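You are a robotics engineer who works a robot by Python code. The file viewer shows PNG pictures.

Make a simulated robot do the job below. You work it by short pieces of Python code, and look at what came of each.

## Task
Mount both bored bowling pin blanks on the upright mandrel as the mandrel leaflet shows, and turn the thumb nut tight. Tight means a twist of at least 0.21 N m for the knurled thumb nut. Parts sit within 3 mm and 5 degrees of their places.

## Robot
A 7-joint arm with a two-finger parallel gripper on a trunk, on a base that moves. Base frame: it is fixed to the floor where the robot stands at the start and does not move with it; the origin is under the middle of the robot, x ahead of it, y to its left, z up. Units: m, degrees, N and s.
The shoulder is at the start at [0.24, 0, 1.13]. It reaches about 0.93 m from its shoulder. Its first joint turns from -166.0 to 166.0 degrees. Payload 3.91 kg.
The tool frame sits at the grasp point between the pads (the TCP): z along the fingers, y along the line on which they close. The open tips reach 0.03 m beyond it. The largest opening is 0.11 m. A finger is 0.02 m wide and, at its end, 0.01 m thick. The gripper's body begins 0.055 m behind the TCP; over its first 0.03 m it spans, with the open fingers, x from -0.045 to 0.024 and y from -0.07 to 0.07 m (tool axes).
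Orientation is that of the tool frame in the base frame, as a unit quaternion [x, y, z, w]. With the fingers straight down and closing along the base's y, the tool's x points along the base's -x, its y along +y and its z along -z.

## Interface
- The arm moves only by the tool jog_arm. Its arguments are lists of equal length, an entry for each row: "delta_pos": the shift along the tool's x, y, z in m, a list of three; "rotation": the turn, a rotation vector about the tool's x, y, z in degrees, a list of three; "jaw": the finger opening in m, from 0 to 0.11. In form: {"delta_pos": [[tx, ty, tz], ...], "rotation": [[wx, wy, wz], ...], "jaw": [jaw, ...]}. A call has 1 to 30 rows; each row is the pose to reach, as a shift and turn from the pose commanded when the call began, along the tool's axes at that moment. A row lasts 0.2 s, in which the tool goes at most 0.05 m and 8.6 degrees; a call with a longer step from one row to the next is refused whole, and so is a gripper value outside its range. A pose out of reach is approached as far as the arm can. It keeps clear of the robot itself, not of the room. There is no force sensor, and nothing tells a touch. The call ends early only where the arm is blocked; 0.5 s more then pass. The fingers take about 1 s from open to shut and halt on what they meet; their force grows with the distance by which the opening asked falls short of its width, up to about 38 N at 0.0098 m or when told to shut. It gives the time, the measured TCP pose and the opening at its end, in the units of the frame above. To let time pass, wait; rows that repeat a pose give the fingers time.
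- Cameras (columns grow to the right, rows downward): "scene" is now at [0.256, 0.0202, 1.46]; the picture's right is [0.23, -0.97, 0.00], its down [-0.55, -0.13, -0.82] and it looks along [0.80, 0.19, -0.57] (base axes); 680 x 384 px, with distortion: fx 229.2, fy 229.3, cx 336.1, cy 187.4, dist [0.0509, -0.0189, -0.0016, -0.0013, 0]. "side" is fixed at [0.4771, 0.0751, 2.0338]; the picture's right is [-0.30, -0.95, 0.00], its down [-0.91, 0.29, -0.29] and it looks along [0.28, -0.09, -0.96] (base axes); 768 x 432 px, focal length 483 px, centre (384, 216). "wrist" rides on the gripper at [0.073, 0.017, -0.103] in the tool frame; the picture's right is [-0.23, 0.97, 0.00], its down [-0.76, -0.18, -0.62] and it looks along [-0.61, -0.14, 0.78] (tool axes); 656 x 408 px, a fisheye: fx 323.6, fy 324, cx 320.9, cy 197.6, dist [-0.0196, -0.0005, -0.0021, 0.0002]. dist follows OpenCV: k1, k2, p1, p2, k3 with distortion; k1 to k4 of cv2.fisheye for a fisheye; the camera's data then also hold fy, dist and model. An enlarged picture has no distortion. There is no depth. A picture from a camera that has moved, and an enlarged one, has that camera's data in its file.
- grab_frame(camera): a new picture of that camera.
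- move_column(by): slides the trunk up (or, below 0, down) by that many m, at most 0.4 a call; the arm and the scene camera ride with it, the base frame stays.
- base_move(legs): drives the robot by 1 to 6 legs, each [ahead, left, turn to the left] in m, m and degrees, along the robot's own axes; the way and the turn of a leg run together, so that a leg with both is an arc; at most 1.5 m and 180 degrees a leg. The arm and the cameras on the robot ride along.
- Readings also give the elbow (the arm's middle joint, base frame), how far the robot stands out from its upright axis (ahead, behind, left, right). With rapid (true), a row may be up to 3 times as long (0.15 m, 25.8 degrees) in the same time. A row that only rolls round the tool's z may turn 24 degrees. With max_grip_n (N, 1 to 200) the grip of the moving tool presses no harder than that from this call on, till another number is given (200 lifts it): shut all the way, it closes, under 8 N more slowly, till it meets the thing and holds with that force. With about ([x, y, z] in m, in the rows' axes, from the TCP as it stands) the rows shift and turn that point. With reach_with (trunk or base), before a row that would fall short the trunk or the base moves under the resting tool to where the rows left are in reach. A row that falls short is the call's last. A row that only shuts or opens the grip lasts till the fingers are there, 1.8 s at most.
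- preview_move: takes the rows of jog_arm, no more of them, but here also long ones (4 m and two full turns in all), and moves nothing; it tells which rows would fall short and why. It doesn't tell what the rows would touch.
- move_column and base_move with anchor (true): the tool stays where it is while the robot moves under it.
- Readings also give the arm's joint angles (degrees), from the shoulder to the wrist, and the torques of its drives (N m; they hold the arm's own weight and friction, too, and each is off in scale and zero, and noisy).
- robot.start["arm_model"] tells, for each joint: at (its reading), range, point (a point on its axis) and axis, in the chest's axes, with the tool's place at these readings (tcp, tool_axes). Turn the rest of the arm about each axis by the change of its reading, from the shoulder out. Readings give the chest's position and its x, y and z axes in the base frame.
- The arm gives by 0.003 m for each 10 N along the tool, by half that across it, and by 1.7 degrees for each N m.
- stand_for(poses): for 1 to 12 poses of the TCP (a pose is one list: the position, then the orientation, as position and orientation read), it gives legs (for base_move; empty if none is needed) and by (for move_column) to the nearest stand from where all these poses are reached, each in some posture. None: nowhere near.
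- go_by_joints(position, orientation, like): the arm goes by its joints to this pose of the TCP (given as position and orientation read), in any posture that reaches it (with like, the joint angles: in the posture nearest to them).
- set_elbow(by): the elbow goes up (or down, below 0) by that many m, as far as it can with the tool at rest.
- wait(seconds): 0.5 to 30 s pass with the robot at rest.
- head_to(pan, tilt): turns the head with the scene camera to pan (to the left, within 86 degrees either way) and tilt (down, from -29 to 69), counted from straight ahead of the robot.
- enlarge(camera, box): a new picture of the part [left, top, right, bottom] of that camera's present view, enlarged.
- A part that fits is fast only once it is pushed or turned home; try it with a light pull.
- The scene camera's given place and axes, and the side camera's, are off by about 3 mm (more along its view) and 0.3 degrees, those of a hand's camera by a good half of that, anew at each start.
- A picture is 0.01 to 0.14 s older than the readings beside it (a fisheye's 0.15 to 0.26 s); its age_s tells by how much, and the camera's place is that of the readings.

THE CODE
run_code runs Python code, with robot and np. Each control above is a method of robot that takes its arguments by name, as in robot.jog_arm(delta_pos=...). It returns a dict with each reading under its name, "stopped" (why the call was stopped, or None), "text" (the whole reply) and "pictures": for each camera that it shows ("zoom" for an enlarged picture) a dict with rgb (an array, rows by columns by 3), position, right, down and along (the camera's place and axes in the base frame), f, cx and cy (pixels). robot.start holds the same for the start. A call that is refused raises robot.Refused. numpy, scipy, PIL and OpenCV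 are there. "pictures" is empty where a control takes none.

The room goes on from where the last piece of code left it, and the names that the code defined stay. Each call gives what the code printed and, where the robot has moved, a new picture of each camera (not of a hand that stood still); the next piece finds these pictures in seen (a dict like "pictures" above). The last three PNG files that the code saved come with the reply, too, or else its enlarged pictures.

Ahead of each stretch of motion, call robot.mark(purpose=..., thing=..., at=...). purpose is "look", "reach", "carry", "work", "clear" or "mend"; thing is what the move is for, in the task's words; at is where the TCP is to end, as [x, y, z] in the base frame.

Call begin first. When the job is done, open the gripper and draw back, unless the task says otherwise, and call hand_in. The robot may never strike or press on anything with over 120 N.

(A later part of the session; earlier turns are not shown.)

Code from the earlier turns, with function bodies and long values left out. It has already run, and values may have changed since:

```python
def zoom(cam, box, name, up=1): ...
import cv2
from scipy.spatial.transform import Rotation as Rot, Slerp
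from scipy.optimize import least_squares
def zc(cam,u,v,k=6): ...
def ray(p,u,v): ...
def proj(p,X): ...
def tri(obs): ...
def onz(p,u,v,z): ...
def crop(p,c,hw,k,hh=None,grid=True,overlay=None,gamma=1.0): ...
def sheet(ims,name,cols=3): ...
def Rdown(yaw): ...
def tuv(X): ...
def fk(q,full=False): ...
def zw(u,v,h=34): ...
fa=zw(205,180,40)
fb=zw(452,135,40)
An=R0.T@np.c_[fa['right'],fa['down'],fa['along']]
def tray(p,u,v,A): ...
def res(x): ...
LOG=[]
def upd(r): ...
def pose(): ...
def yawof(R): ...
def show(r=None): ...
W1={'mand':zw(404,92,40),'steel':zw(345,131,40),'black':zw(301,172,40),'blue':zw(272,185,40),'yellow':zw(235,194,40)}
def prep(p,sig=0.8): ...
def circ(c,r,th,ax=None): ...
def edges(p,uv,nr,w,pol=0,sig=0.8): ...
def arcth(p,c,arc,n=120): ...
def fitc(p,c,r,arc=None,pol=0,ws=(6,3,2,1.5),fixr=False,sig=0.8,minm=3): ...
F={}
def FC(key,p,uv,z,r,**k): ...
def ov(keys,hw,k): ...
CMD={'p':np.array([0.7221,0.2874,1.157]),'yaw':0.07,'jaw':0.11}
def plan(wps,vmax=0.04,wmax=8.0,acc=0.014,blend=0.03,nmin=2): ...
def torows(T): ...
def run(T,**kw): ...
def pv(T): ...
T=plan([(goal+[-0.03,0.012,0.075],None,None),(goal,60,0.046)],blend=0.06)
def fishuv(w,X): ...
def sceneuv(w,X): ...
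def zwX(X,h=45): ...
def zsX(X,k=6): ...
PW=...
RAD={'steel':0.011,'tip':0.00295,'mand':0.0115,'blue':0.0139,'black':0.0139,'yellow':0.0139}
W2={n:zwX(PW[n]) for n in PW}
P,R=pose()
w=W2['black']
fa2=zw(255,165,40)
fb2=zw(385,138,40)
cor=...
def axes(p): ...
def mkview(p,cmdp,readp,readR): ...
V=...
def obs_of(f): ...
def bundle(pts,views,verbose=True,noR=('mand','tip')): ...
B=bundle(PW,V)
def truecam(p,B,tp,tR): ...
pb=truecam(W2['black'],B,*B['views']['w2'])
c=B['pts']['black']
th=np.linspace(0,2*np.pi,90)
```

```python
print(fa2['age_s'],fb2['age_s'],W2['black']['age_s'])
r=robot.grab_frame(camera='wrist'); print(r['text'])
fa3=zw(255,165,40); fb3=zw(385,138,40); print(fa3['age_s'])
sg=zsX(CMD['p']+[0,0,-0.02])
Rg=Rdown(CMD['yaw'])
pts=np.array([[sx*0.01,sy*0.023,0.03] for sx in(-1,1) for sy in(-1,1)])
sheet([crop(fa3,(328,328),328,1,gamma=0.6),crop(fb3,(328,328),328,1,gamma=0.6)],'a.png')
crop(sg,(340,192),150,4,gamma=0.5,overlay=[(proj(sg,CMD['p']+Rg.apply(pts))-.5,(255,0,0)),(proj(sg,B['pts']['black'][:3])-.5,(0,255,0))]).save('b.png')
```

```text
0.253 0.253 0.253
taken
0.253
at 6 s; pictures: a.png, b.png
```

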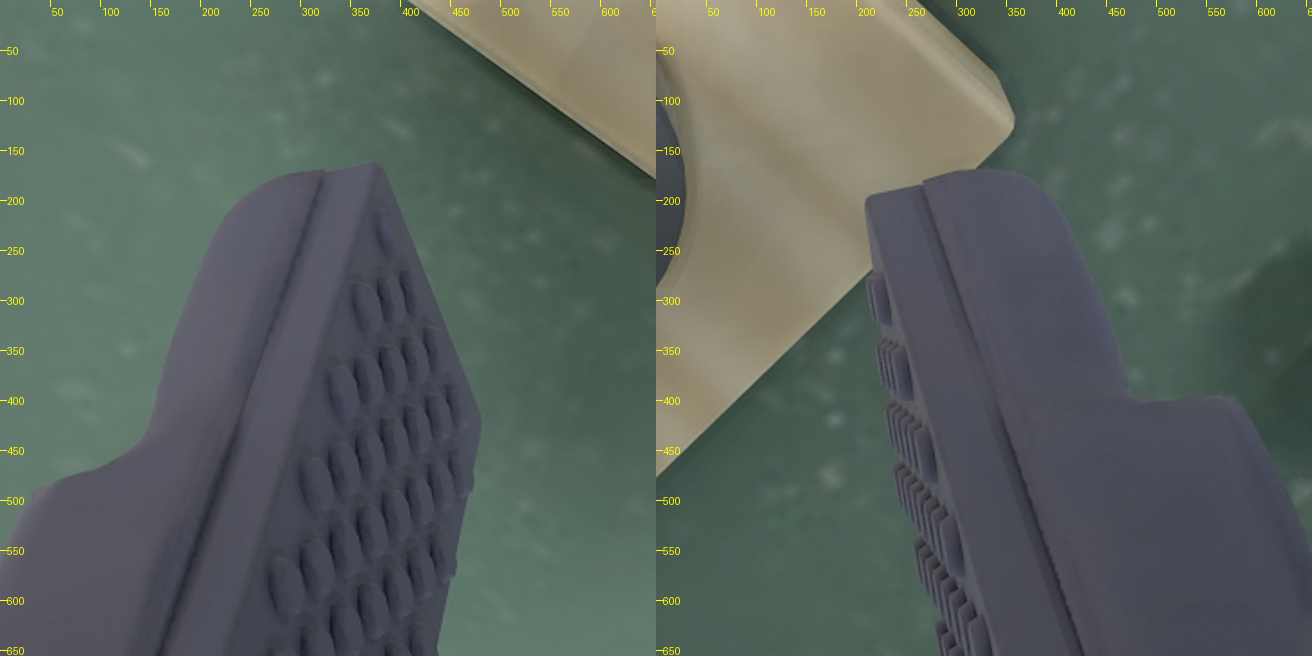

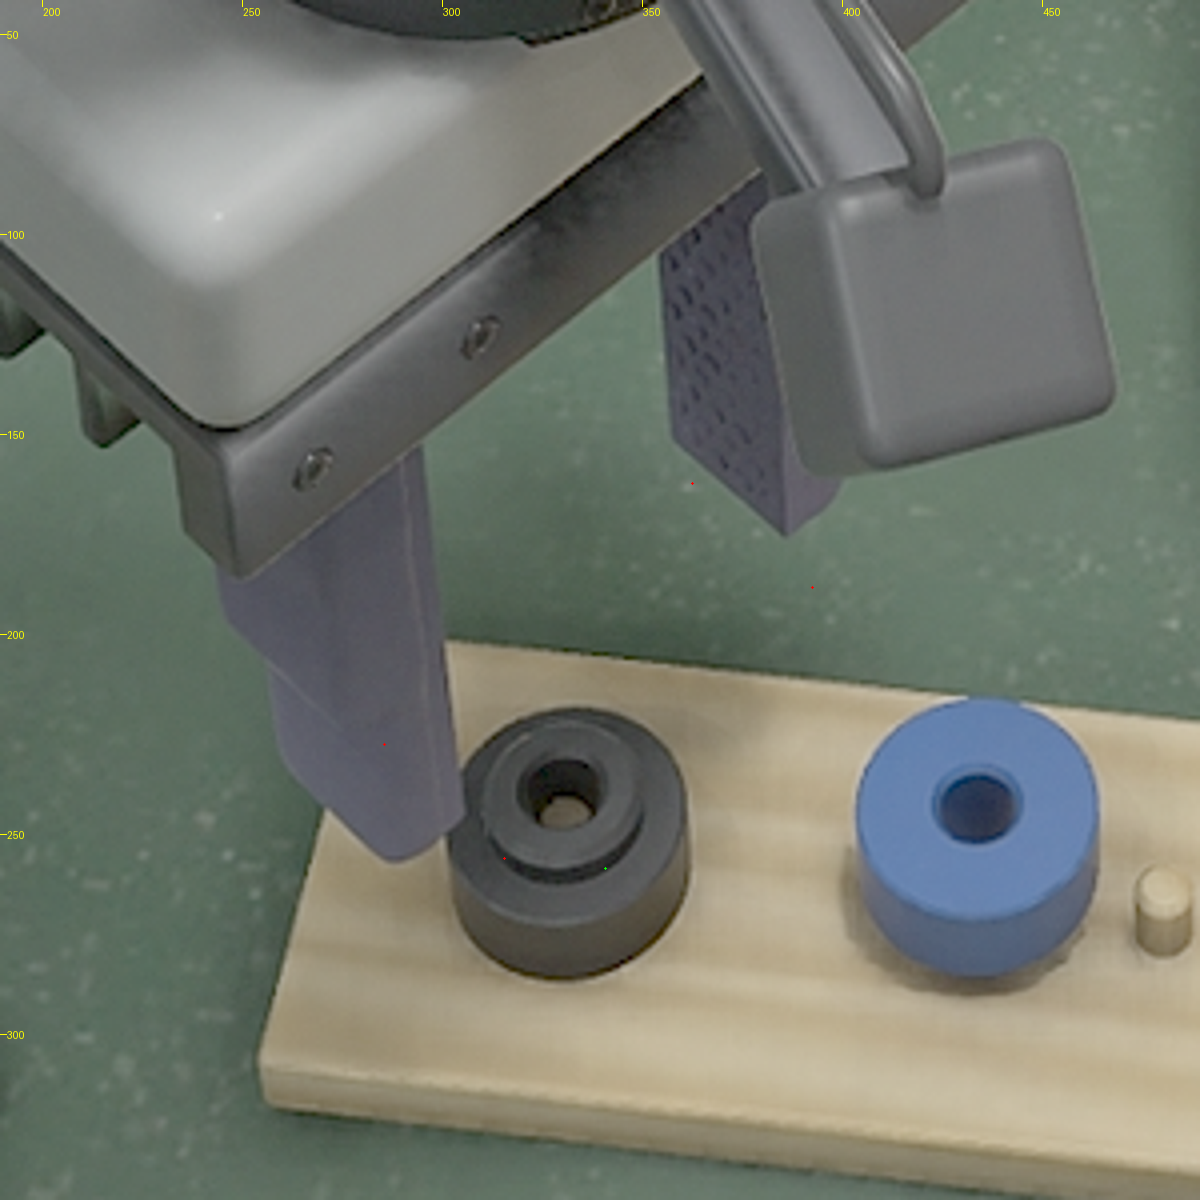

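```python
r=upd(robot.wait(seconds=0.5)); show()
fa3=zw(255,165,40); fb3=zw(385,138,40); print(fa3['age_s'])
sheet([crop(fa3,(328,328),328,1,gamma=0.6),crop(fb3,(328,328),328,1,gamma=0.6)],'a.png')
W2={n:zwX(PW[n]) for n in PW}
for n in ['steel','blue','black','yellow','mand']:
    FC((n,'w2'),W2[n],proj(W2[n],F[(n,'w2')]['c'])[0],PW[n][2],RAD[n],ws=(15,8,4,2,1.5),pol=-1 if n=='steel' else 0,sig=1.2)
print(W2['black']['position'],fa2['position'])
```

```text
t 6.2 pos [0.8947, 0.2189, 0.9478] yaw 59.84 lean [0.04 0.16] gap 0.0461 stop None
  q [-86.0, 104.3, 94.6, 123.5, 80.5, 78.5, 84.3] tau [0.46, 13.25, -7.97, -1.33, 0.03, 0.03, -0.07] elbow [0.5867, 0.3981, 1.217] base [0.2877, 0.0494, 0.2] chest [0.4297, 0.0516, 1.1323]
0.23
('steel', 'w2') [0.8474 0.2929 0.875 ] D 22.08 mad 0.20 120
('blue', 'w2') [0.9034 0.1743 0.89  ] D 27.55 mad 0.18 120
('black', 'w2') [0.8948 0.2206 0.885 ] D 27.65 mad 0.21 120
('yellow', 'w2') [0.9054 0.1137 0.89  ] D 27.52 mad 0.16 97
('mand', 'w2') [0.7763 0.36   0.928 ] D 23.27 mad 0.39 107
[0.8447 0.1647 1.0492] [0.8444 0.1645 1.0491]
at 6 s; pictures: scene, wrist, side, a.png
```

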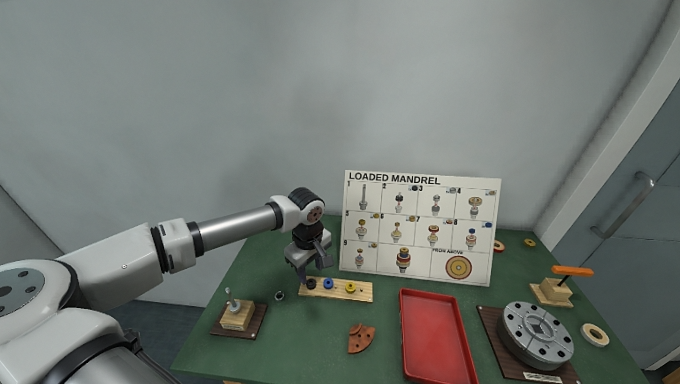

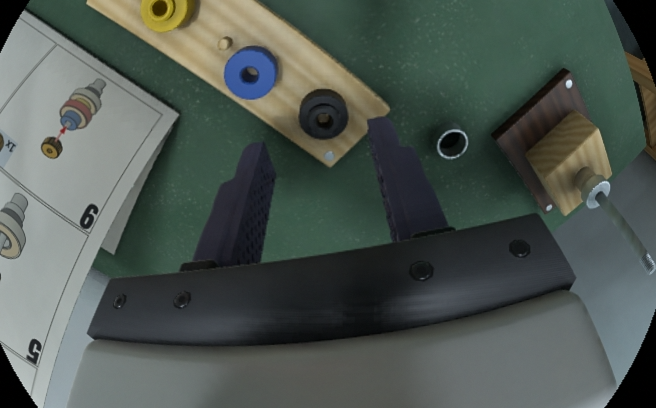

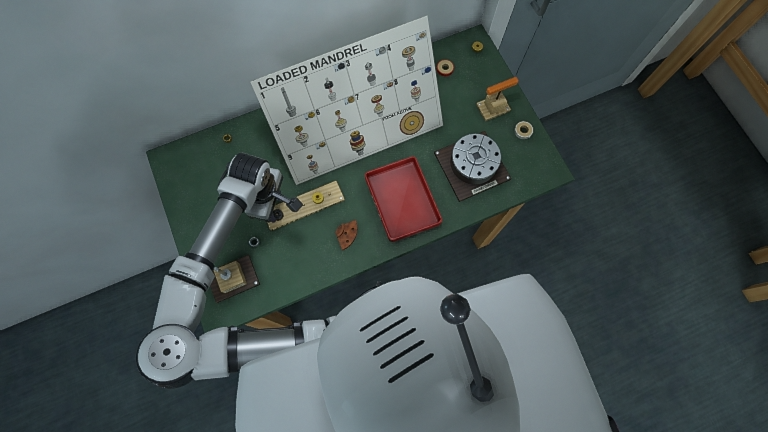

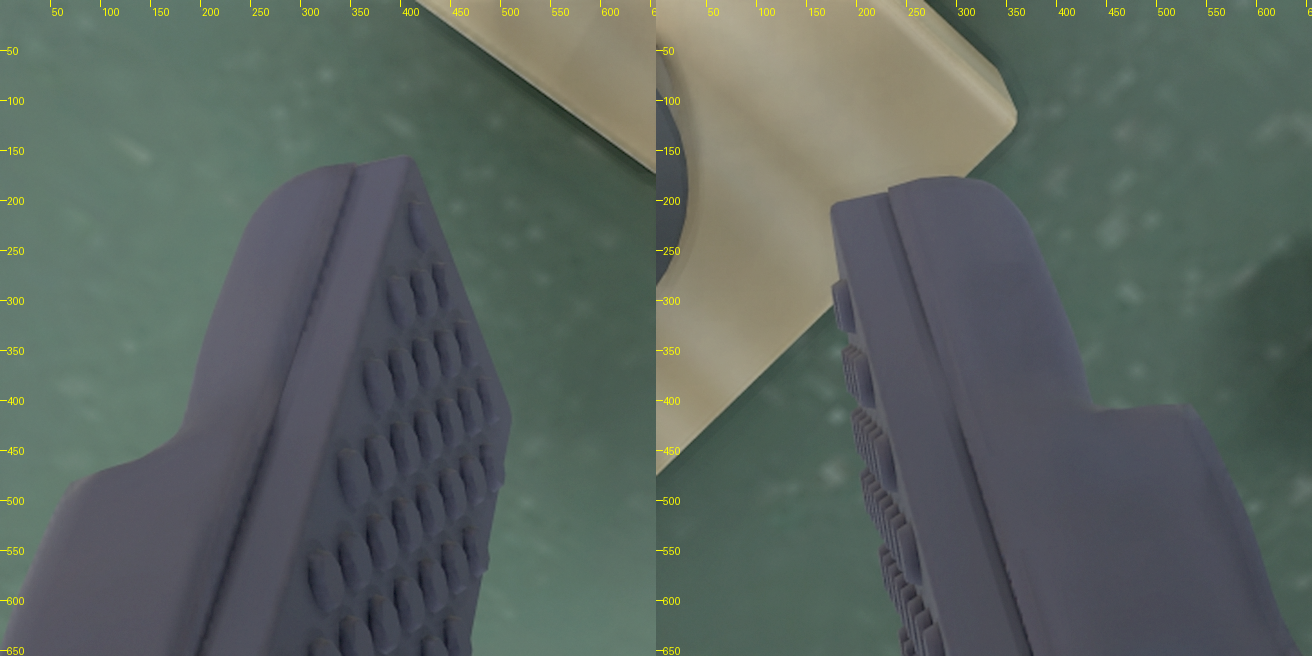

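```python
cor=cor[:4]+[(fa3,413,154,1,-1,0.0461),(fa3,512,415,-1,-1,0.0461),(fb3,173,205,1,1,0.0461)]
V['w2']=mkview(W2['black'],CMD['p'],*pose())
B=bundle(PW,V)
```

```text
cam xy [71.66 17.23] [0.34 0.32] rot [-0.084  0.221 -0.034] pad hw,delta,tip [ 9.63  0.62 27.6 ] [0.06 0.13 0.4 ] chi2 10.5 n 52
  w1 [ 0.01  0.03 -0.05] [0.012 0.003 0.011]
  w2 [ 0.   -0.07  0.07] [-0.013 -0.002 -0.009]
  steel [0.8457 0.2936 0.8741] D 22.10 [0.5  0.48 0.82]
  tip [0.7735 0.3632 0.9951] D 5.92 [0.49 0.49 0.73]
  mand [0.7735 0.3632 0.9258] D 23.35 [0.48 0.49 0.82]
  blue [0.9024 0.1746 0.8887] D 27.77 [0.61 0.48 0.85]
  black [0.8934 0.221  0.8842] D 27.77 [0.57 0.47 0.81]
  yellow [0.9046 0.1135 0.8887] D 27.78 [0.67 0.57 0.97]
at 6 s; pictures: none, as the robot has not moved
```

```python
for n in B['pts']: PW[n]=list(B['pts'][n][:3]); RAD[n]=B['pts'][n][3]
TIP=B['tip']; ZT=0.8622
def grip(force=20):
    T=np.array([np.r_[CMD['p'],CMD['yaw'],0.0]]); return run(T,max_grip_n=force)
def jaw(j):
    T=np.array([np.r_[CMD['p'],CMD['yaw'],j]]); return run(T)
g=np.array([0.8932,0.2209,0.9018])
robot.mark(purpose='reach',thing='black bushing',at=[float(x) for x in g])
run(plan([(g+[0,0,0.02],None,None),(g,60,0.046)],acc=0.009,blend=0.012))
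r=grip(20)
G={'black':dict(cmd=g.copy(),gap=r['finger_gap'])}
M=np.array([0.7735,0.3632])
if 0.022<r['finger_gap']<0.030:
    hov=np.r_[M,0.9951+0.028+0.029]
    robot.mark(purpose='carry',thing='black bushing',at=[0.7735,0.3632,0.9555])
    T=plan([(g+[0,0,0.06],60,0),(np.r_[M+[0.045,-0.055],hov[2]+0.008],None,0),(hov,28,0)],blend=[0.035,0.04],acc=0.012)
    print(T.round(3)); run(T)
```

```text
t 7.5 pos [0.8938, 0.2222, 0.9026] yaw 59.84 lean [0.04 0.16] gap 0.0461 stop None
  q [-85.2, 101.2, 100.4, 123.4, 86.2, 75.4, 83.6] tau [0.18, 13.14, -8.01, -0.62, 0.05, -0.05, -0.04] elbow [0.5919, 0.3999, 1.1954] base [0.2877, 0.0494, 0.2] chest [0.4297, 0.0516, 1.1323]
  err mm [0.6 1.3 0.8] rows 5
t 9.3 pos [0.8927, 0.2207, 0.9023] yaw 59.84 lean [0.04 0.16] gap 0.0267 stop None
  q [-85.1, 101.2, 100.4, 123.4, 86.2, 75.4, 83.5] tau [-0.19, 13.85, -7.9, -0.83, -0.06, 0.0, -0.06] elbow [0.5919, 0.3999, 1.1954] base [0.2877, 0.0494, 0.2] chest [0.4297, 0.0516, 1.1323]
  err mm [-0.5 -0.2  0.5] rows 1
[[ 0.893  0.221  0.91  60.     0.   ]
 [ 0.893  0.221  0.931 60.     0.   ]
 [ 0.888  0.227  0.962 58.575  0.   ]
 [ 0.871  0.247  0.991 53.546  0.   ]
 [ 0.851  0.27   1.017 47.81   0.   ]
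 [ 0.831  0.293  1.042 42.028  0.   ]
 [ 0.807  0.322  1.056 35.847  0.   ]
 [ 0.789  0.345  1.055 31.441  0.   ]
 [ 0.777  0.359  1.053 28.86   0.   ]
 [ 0.774  0.363  1.052 28.     0.   ]]
t 11.7 pos [0.7732, 0.364, 1.0521] yaw 27.77 lean [-0.06 -0.25] gap 0.0267 stop None
  q [-114.7, 102.7, 77.0, 120.8, 72.2, 94.3, 143.9] tau [0.91, 13.71, -7.86, -2.09, 0.11, 0.1, -0.13] elbow [0.4141, 0.3866, 1.2205] base [0.2877, 0.0494, 0.2] chest [0.4297, 0.0516, 1.1323]
  err mm [-0.3  0.8  0. ] rows 10
at 12 s; pictures: scene, wrist, side
```

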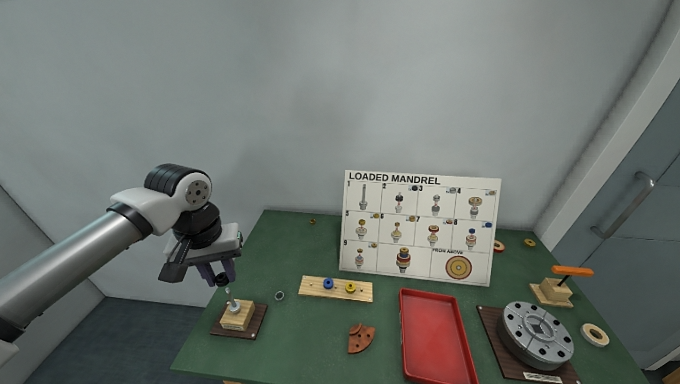

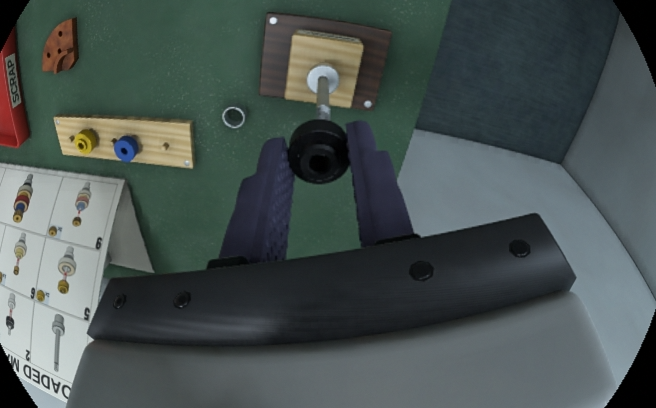

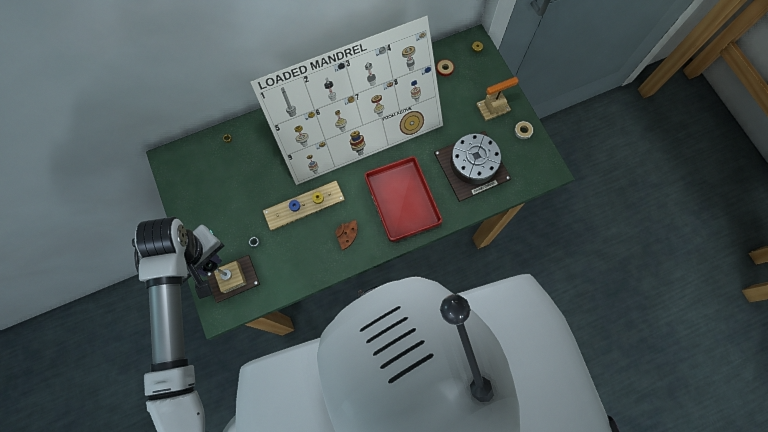

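```python
upd(robot.wait(seconds=0.5))
def toolpose(p,lean_w=1):
    v=mkview(p,CMD['p'],*pose()); return v['p'],v['R']
wh=zwX(CMD['p']+[0,0,-0.022],45); wm=zwX([M[0],M[1],0.95],45)
sh=zsX([M[0],M[1],0.99])
tp,tR=toolpose(wh); print(tp,yawof(tR),np.degrees(tR.apply([0,0,1])[:2]))
whc=truecam(wh,B,tp,tR); wmc=truecam(wm,B,tp,tR)
zh=tp[2]-(0.902-0.8842)
FC('held',whc,proj(whc,tp+tR.apply([0,0,0.0178]))[0],zh,0.0139,ws=(12,8,4,2),sig=1.2,arc=[(-60,60),(120,240)])
FC(('mand','w3'),wm,proj(wmc,PW['mand'])[0],0.9258,0.0117,ws=(12,8,4,2),arc=[(-150,150)])
FC('m',wmc,proj(wmc,PW['mand'])[0],0.9258,0.0117,ws=(12,8,4,2),arc=[(-150,150)])
FC('t',wmc,proj(wmc,PW['tip'])[0],0.9951,0.00296,ws=(8,4,2),pol=-1,arc=[(-100,100)])
sheet([ov(['held'],250,2),ov(['m','t'],250,2)],'a.png')
crop(sh,(340,192),190,3,gamma=0.6).save('b.png')
```

```text
[0.77328056 0.36330675 1.05210016] 27.92701681095225 [-0.02355337 -0.21100855]
held [0.7733 0.3633 1.0343] D 26.78 mad 0.33 71
('mand', 'w3') [0.7742 0.3621 0.9258] D 23.16 mad 0.68 101
m [0.773  0.3632 0.9258] D 23.22 mad 0.88 101
t [0.773  0.3632 0.9951] D 5.83 mad 0.23 28
at 12 s; pictures: scene, wrist, side, a.png, b.png
```

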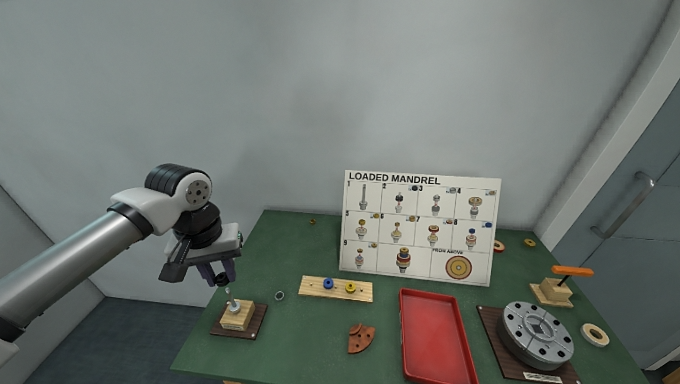

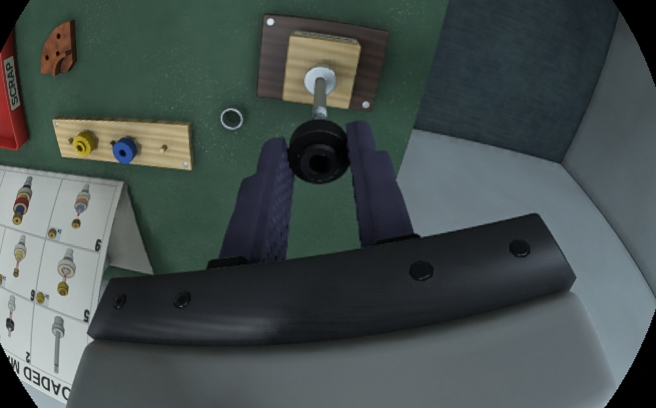

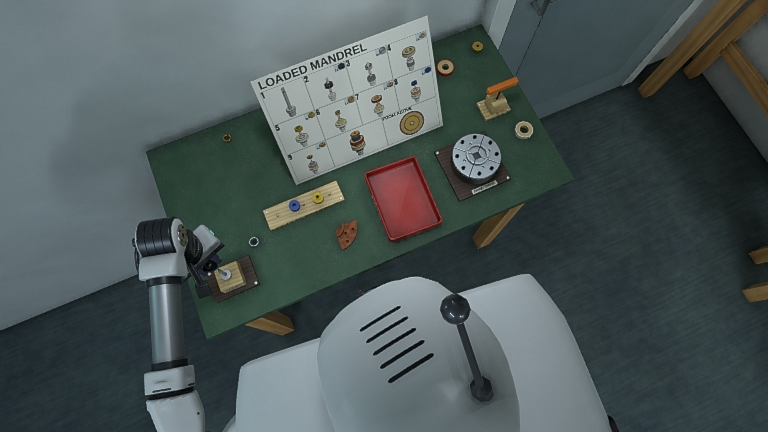

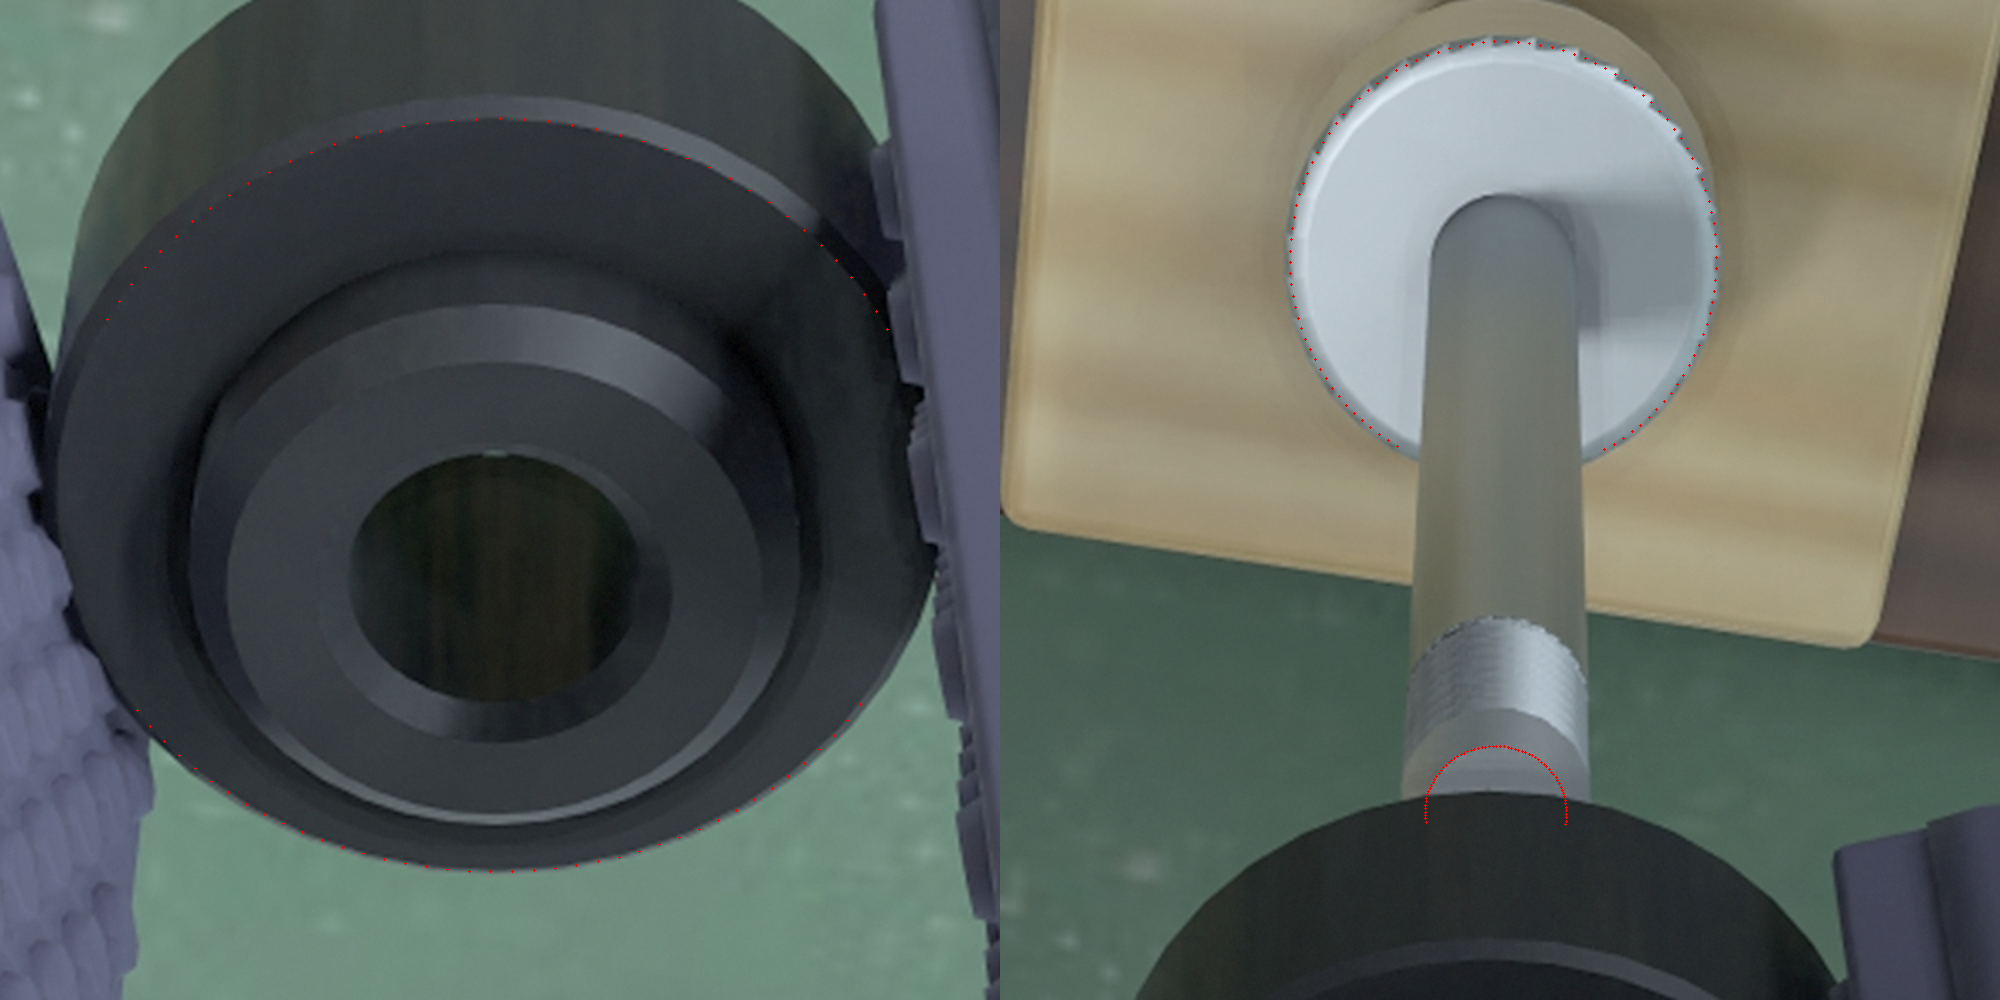

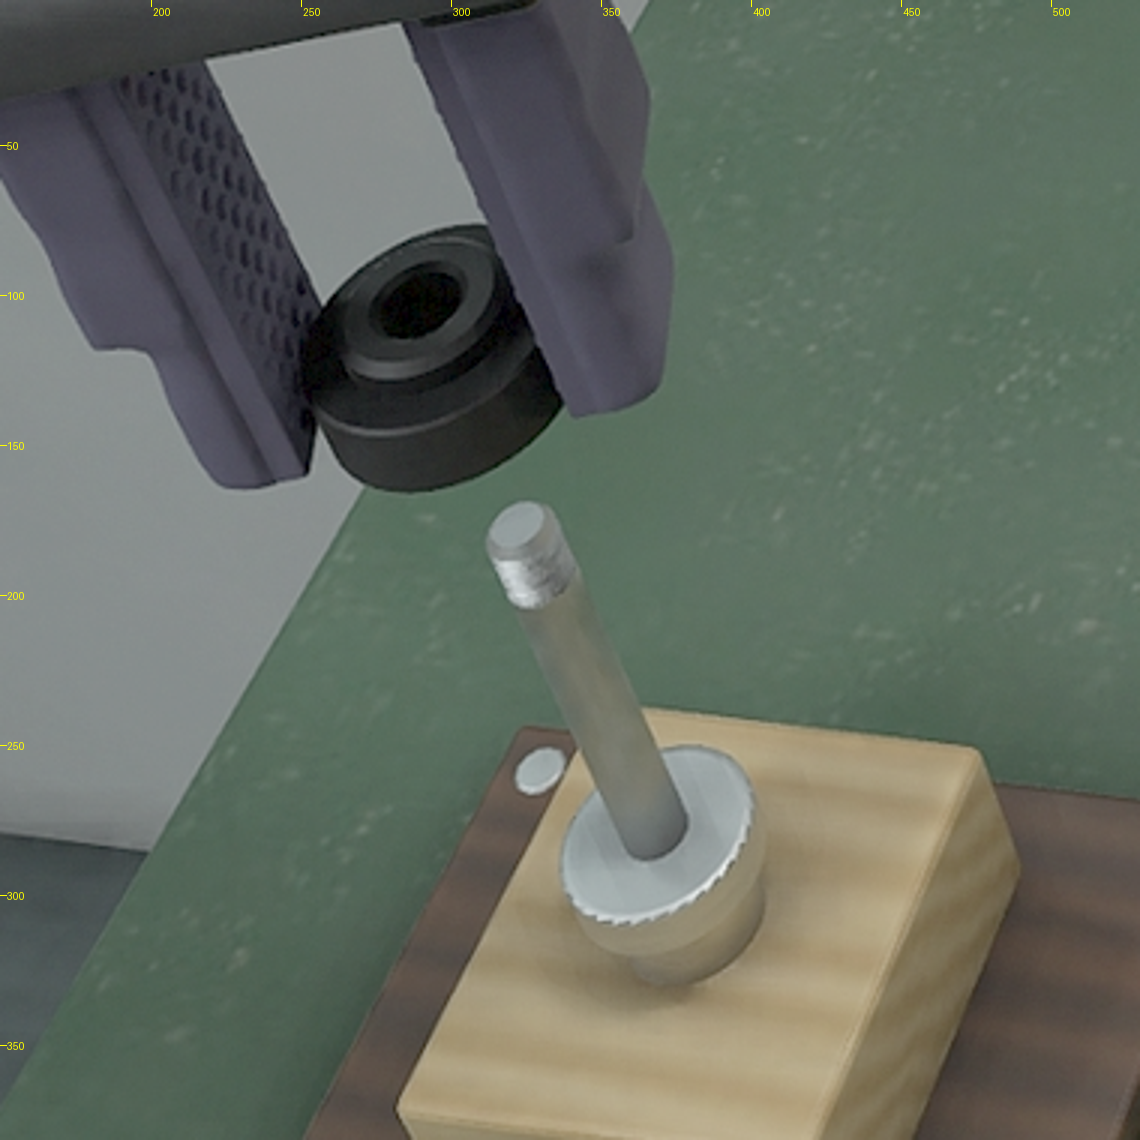

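```python
ft=FC('st',sh,(323.3,177.2),0.9951,0.003,pol=-1,ws=(2,1))
fh=FC('sh',sh,(289.5,104.5),1.0343+0.005,0.0081,ws=(2,1.5,1),minm=1.5)
d=ft['c']-sh['position']; d[2]=0; d/=np.linalg.norm(d); e=fh['c']-ft['c']; print('along',e@d*1e3,'lateral',e@np.array([-d[1],d[0],0])*1e3)
ov(['st','sh'],70,6).save('a.png')
if abs(e@np.array([-d[1],d[0],0]))<0.0006:
    robot.mark(purpose='carry',thing='black bushing',at=[0.7735,0.3632,0.956])
    z=[1.046,1.037,1.029,1.024,1.019,1.011,0.999,0.986,0.973,0.964,0.959,0.9562]
    run(np.array([np.r_[M,q,28,0] for q in z]))
    sh2=zsX([M[0],M[1],0.96]); crop(sh2,(340,192),150,4,gamma=0.6).save('b.png')
```

```text
st [0.7754 0.3689 0.9951] D 5.96 mad 0.16 120
sh [0.7757 0.3687 1.0393] D 16.04 mad 0.23 118
along -0.005372184843707653 lateral -0.2863972092104916
t 14.9 pos [0.7744, 0.3631, 0.9562] yaw 28.13 lean [ 0.14 -0.08] gap 0.0267 stop None
  q [-114.4, 96.3, 88.7, 124.4, 84.0, 87.6, 142.0] tau [1.51, 12.1, -8.03, 0.23, -0.41, -0.62, -0.06] elbow [0.4133, 0.3919, 1.1749] base [0.2877, 0.0494, 0.2] chest [0.4296, 0.0518, 1.1323]
  err mm [ 0.9 -0.1  0. ] rows 12
at 15 s; pictures: scene, wrist, side, a.png, b.png
```

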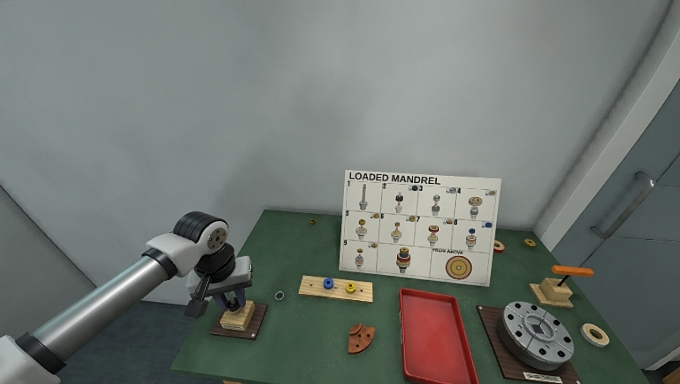

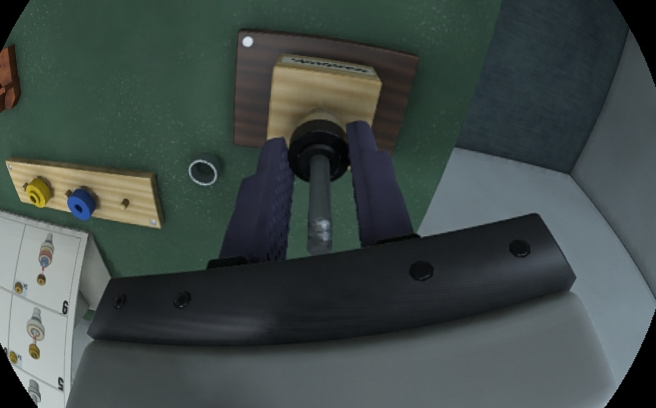

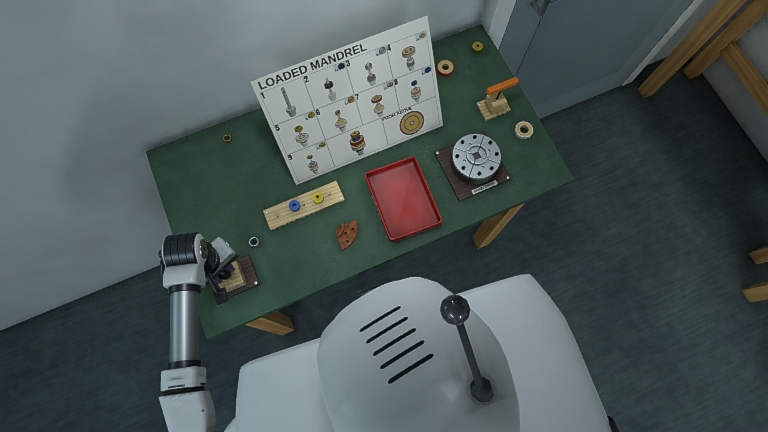

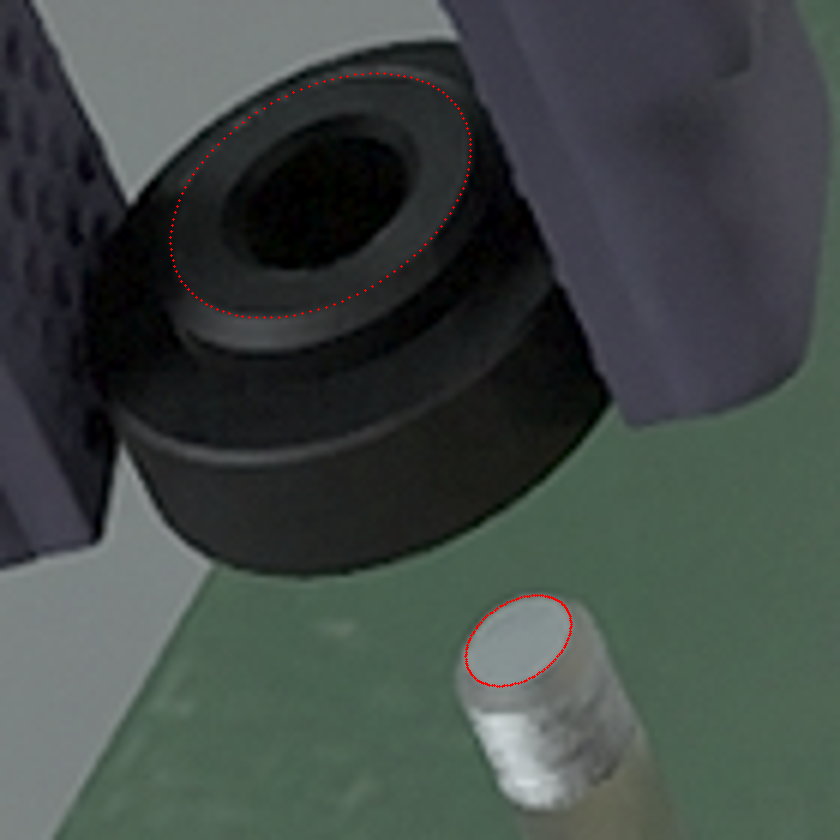

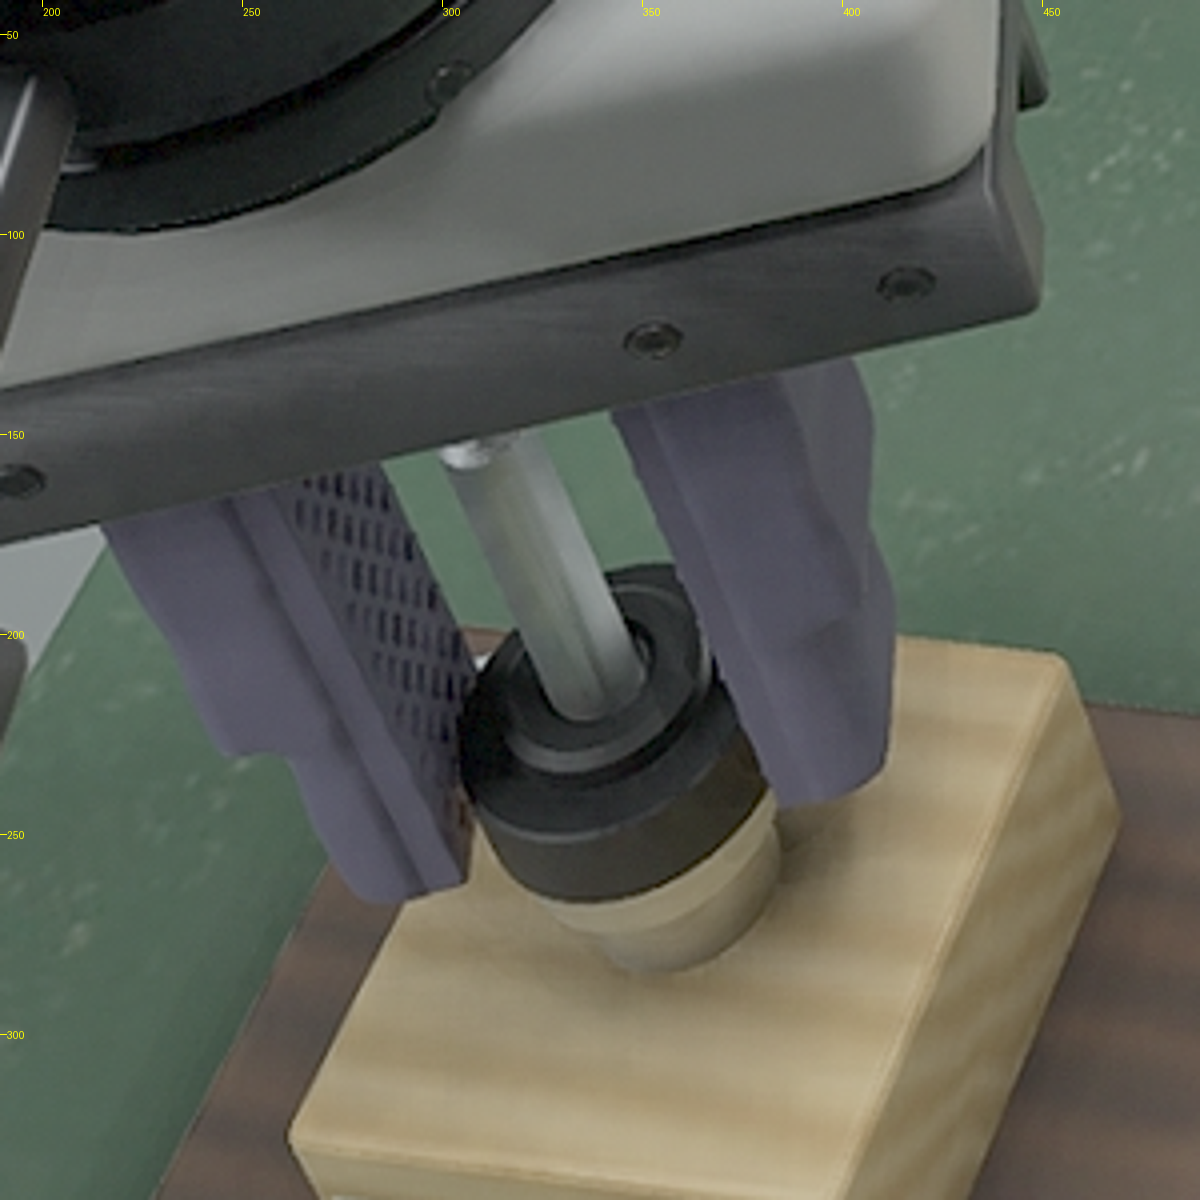

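```python
fh=FC('sh2',sh2,(338,206),0.9567-0.0128,0.0081,ws=(4,2,1.5,1),minm=1.5,arc=[(-110,110)])
robot.mark(purpose='clear',thing='black bushing',at=[0.7735,0.3632,1.04])
jaw(0.038)
wq=zwX([M[0],M[1],0.96],60); tp,tR=toolpose(wq); wqc=truecam(wq,B,tp,tR); sq=zsX([M[0],M[1],0.96])
print(tp)
goal=np.array([0.8455,0.2935,0.8622+0.0015+TIP+0.035])
robot.mark(purpose='reach',thing='steel tube',at=[0.8455,0.2935,0.891])
T=plan([(np.r_[M,1.062],28,0.038),(np.r_[goal[:2]+[-0.008,0.008],1.035],12,0.038),(goal,10,0.038)],blend=[0.025,0.05],acc=0.012)
print(T.round(3)); run(T)
upd(robot.wait(seconds=0.5))
crop(wqc,(328,328),328,2,gamma=0.7).save('a.png')
```

```text
sh2 [0.776  0.3678 0.9439] D 17.55 mad 0.33 73
t 15.9 pos [0.7728, 0.3626, 0.9569] yaw 28.13 lean [ 0.14 -0.08] gap 0.0376 stop None
  q [-114.3, 96.3, 88.7, 124.5, 84.0, 87.5, 141.9] tau [0.31, 13.46, -8.22, -0.89, -0.03, 0.09, -0.04] elbow [0.4133, 0.3919, 1.1749] base [0.2877, 0.0493, 0.2] chest [0.4297, 0.0516, 1.1323]
  err mm [-0.7 -0.6  0.7] rows 1
[0.77336524 0.36304732 0.95651678]
[[ 0.774  0.363  0.964 28.     0.038]
 [ 0.774  0.363  0.982 28.     0.038]
 [ 0.774  0.363  1.011 28.     0.038]
 [ 0.775  0.362  1.047 27.726  0.038]
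 [ 0.797  0.34   1.052 22.056  0.038]
 [ 0.821  0.317  1.038 16.089  0.038]
 [ 0.837  0.302  1.01  12.144  0.038]
 [ 0.842  0.297  0.975 10.892  0.038]
 [ 0.844  0.295  0.948 10.397  0.038]
 [ 0.845  0.294  0.932 10.099  0.038]
 [ 0.846  0.294  0.926 10.     0.038]]
t 18.4 pos [0.8463, 0.2929, 0.9272] yaw 10.10 lean [-0.12  0.1 ] gap 0.0376 stop None
  q [-99.0, 95.0, 92.7, 124.1, 87.4, 85.3, 145.1] tau [0.62, 13.18, -8.09, -0.52, 0.13, -0.04, -0.04] elbow [0.5047, 0.4094, 1.1616] base [0.2877, 0.0494, 0.2] chest [0.4297, 0.0516, 1.1323]
  err mm [ 0.8 -0.6  0.9] rows 11
at 19 s; pictures: scene, wrist, side, a.png
```

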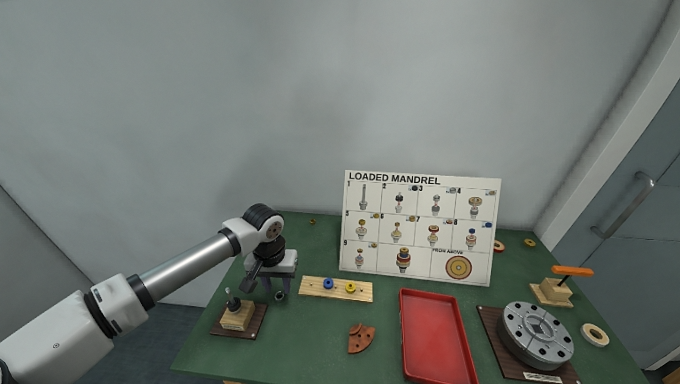

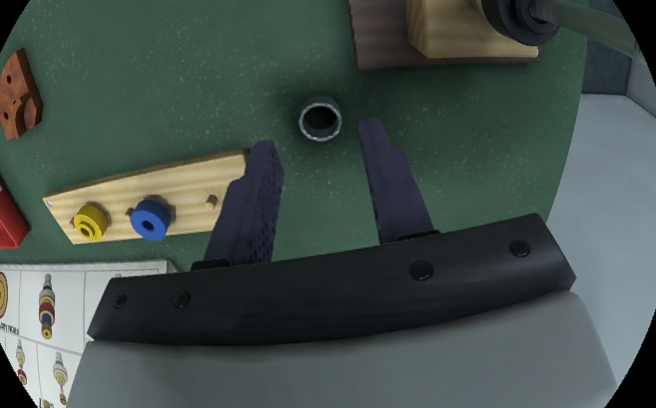

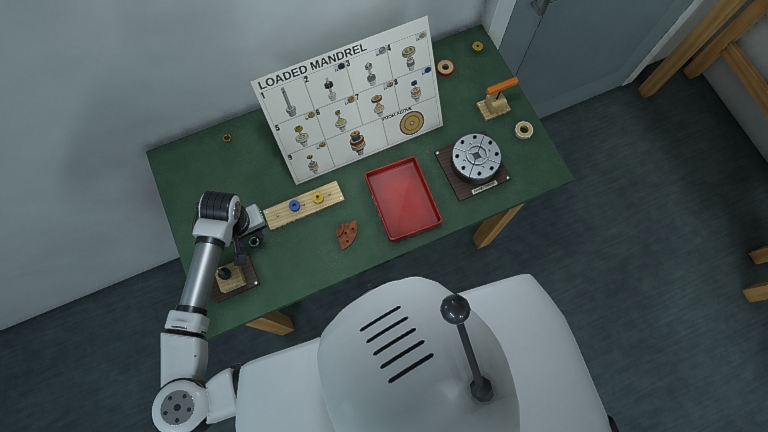

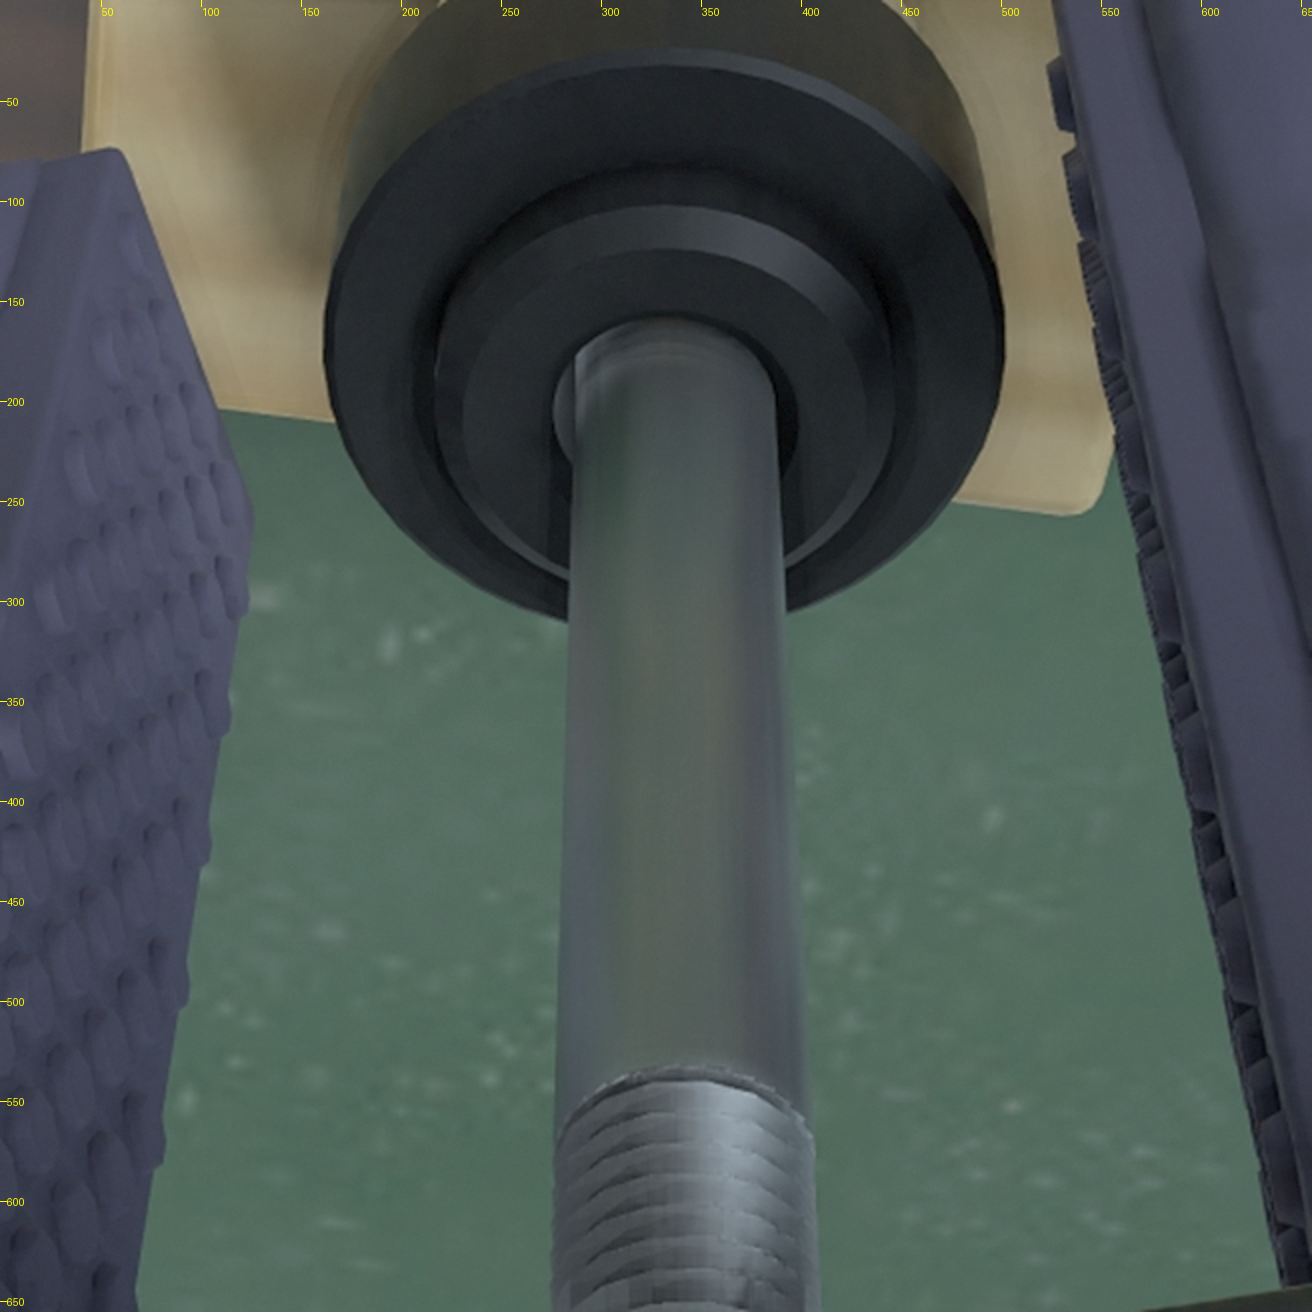

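```python
tpq,tRq=tp,tR
f=FC('b_on',wqc,(332,172),0.9262+0.0115,0.0139,ws=(8,4,2),arc=[(-150,150)],sig=1.0)
print('in tool',tRq.inv().apply(f['c']-tpq)*1e3)
f=FC('b_sp',wqc,(331,200),0.9262+0.0165,0.008,ws=(8,4,2),arc=[(-140,140)],sig=1.0,minm=1.5)
ws_=zwX(PW['steel'],40); V['w4']=mkview(ws_,CMD['p'],*pose())
tp,tR=toolpose(ws_); wsc=truecam(ws_,B,tp,tR)
uv=proj(wsc,PW['steel'])[0]
FC(('steel','w4'),ws_,uv,PW['steel'][2],0.011,pol=-1,ws=(12,6,3,2))
f=FC('s',wsc,uv,PW['steel'][2],0.011,pol=-1,ws=(12,6,3,2))
FC('si',wsc,uv,PW['steel'][2],0.0096,pol=1,ws=(6,3,2))
for n in ['blue','yellow']:
    p=zwX(PW[n],40); FC((n,'w4'),p,proj(truecam(p,B,tp,tR),PW[n])[0],PW[n][2],RAD[n],ws=(8,4,2),sig=1.0)
print(tp,CMD)
Bn=bundle(PW,V)
sheet([ov(['b_on','b_sp'],250,2),ov(['s','si'],250,2)],'a.png')
```

```text
b_on [0.7731 0.3646 0.9377] D 27.89 mad 0.18 95
in tool [-0.48245716  1.48362745 18.81492536]
b_sp [0.7721 0.3642 0.9427] D 17.61 mad 0.74 69
('steel', 'w4') [0.8458 0.2923 0.8741] D 22.26 mad 0.18 120
s [0.8446 0.2939 0.8741] D 22.13 mad 0.21 120
si [0.8446 0.2939 0.8741] D 18.93 mad 0.14 120
('blue', 'w4') [0.903  0.1726 0.8887] D 26.92 mad 0.20 120
('yellow', 'w4') [0.9047 0.1119 0.8887] D 27.88 mad 0.31 120
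[0.84597395 0.29324668 0.92687384] {'p': array([0.8455    , 0.2935    , 0.92629759]), 'yaw': 10.0, 'jaw': 0.038}
cam xy [71.74 17.26] [0.33 0.3 ] rot [-0.073  0.183 -0.033] pad hw,delta,tip [ 9.63  0.62 27.54] [0.06 0.13 0.4 ] chi2 175.2 n 64
  w1 [-0.21  0.09 -0.29] [0.014 0.025 0.021]
  w2 [-0.05 -0.07 -0.37] [ 0.005  0.013 -0.   ]
  w4 [ 0.26 -0.02  0.67] [-0.023 -0.022 -0.016]
  steel [0.8456 0.2937 0.8736] D 22.18 [0.41 0.36 0.66]
  tip [0.7734 0.3633 0.9947] D 5.93 [0.43 0.39 0.67]
  mand [0.7734 0.3633 0.9255] D 23.36 [0.42 0.4  0.69]
  blue [0.9021 0.1746 0.8889] D 27.43 [0.5  0.4  0.65]
  black [0.8934 0.221  0.8839] D 27.77 [0.48 0.37 0.66]
  yellow [0.9044 0.1137 0.8887] D 27.77 [0.55 0.48 0.72]
at 19 s; pictures: a.png
```

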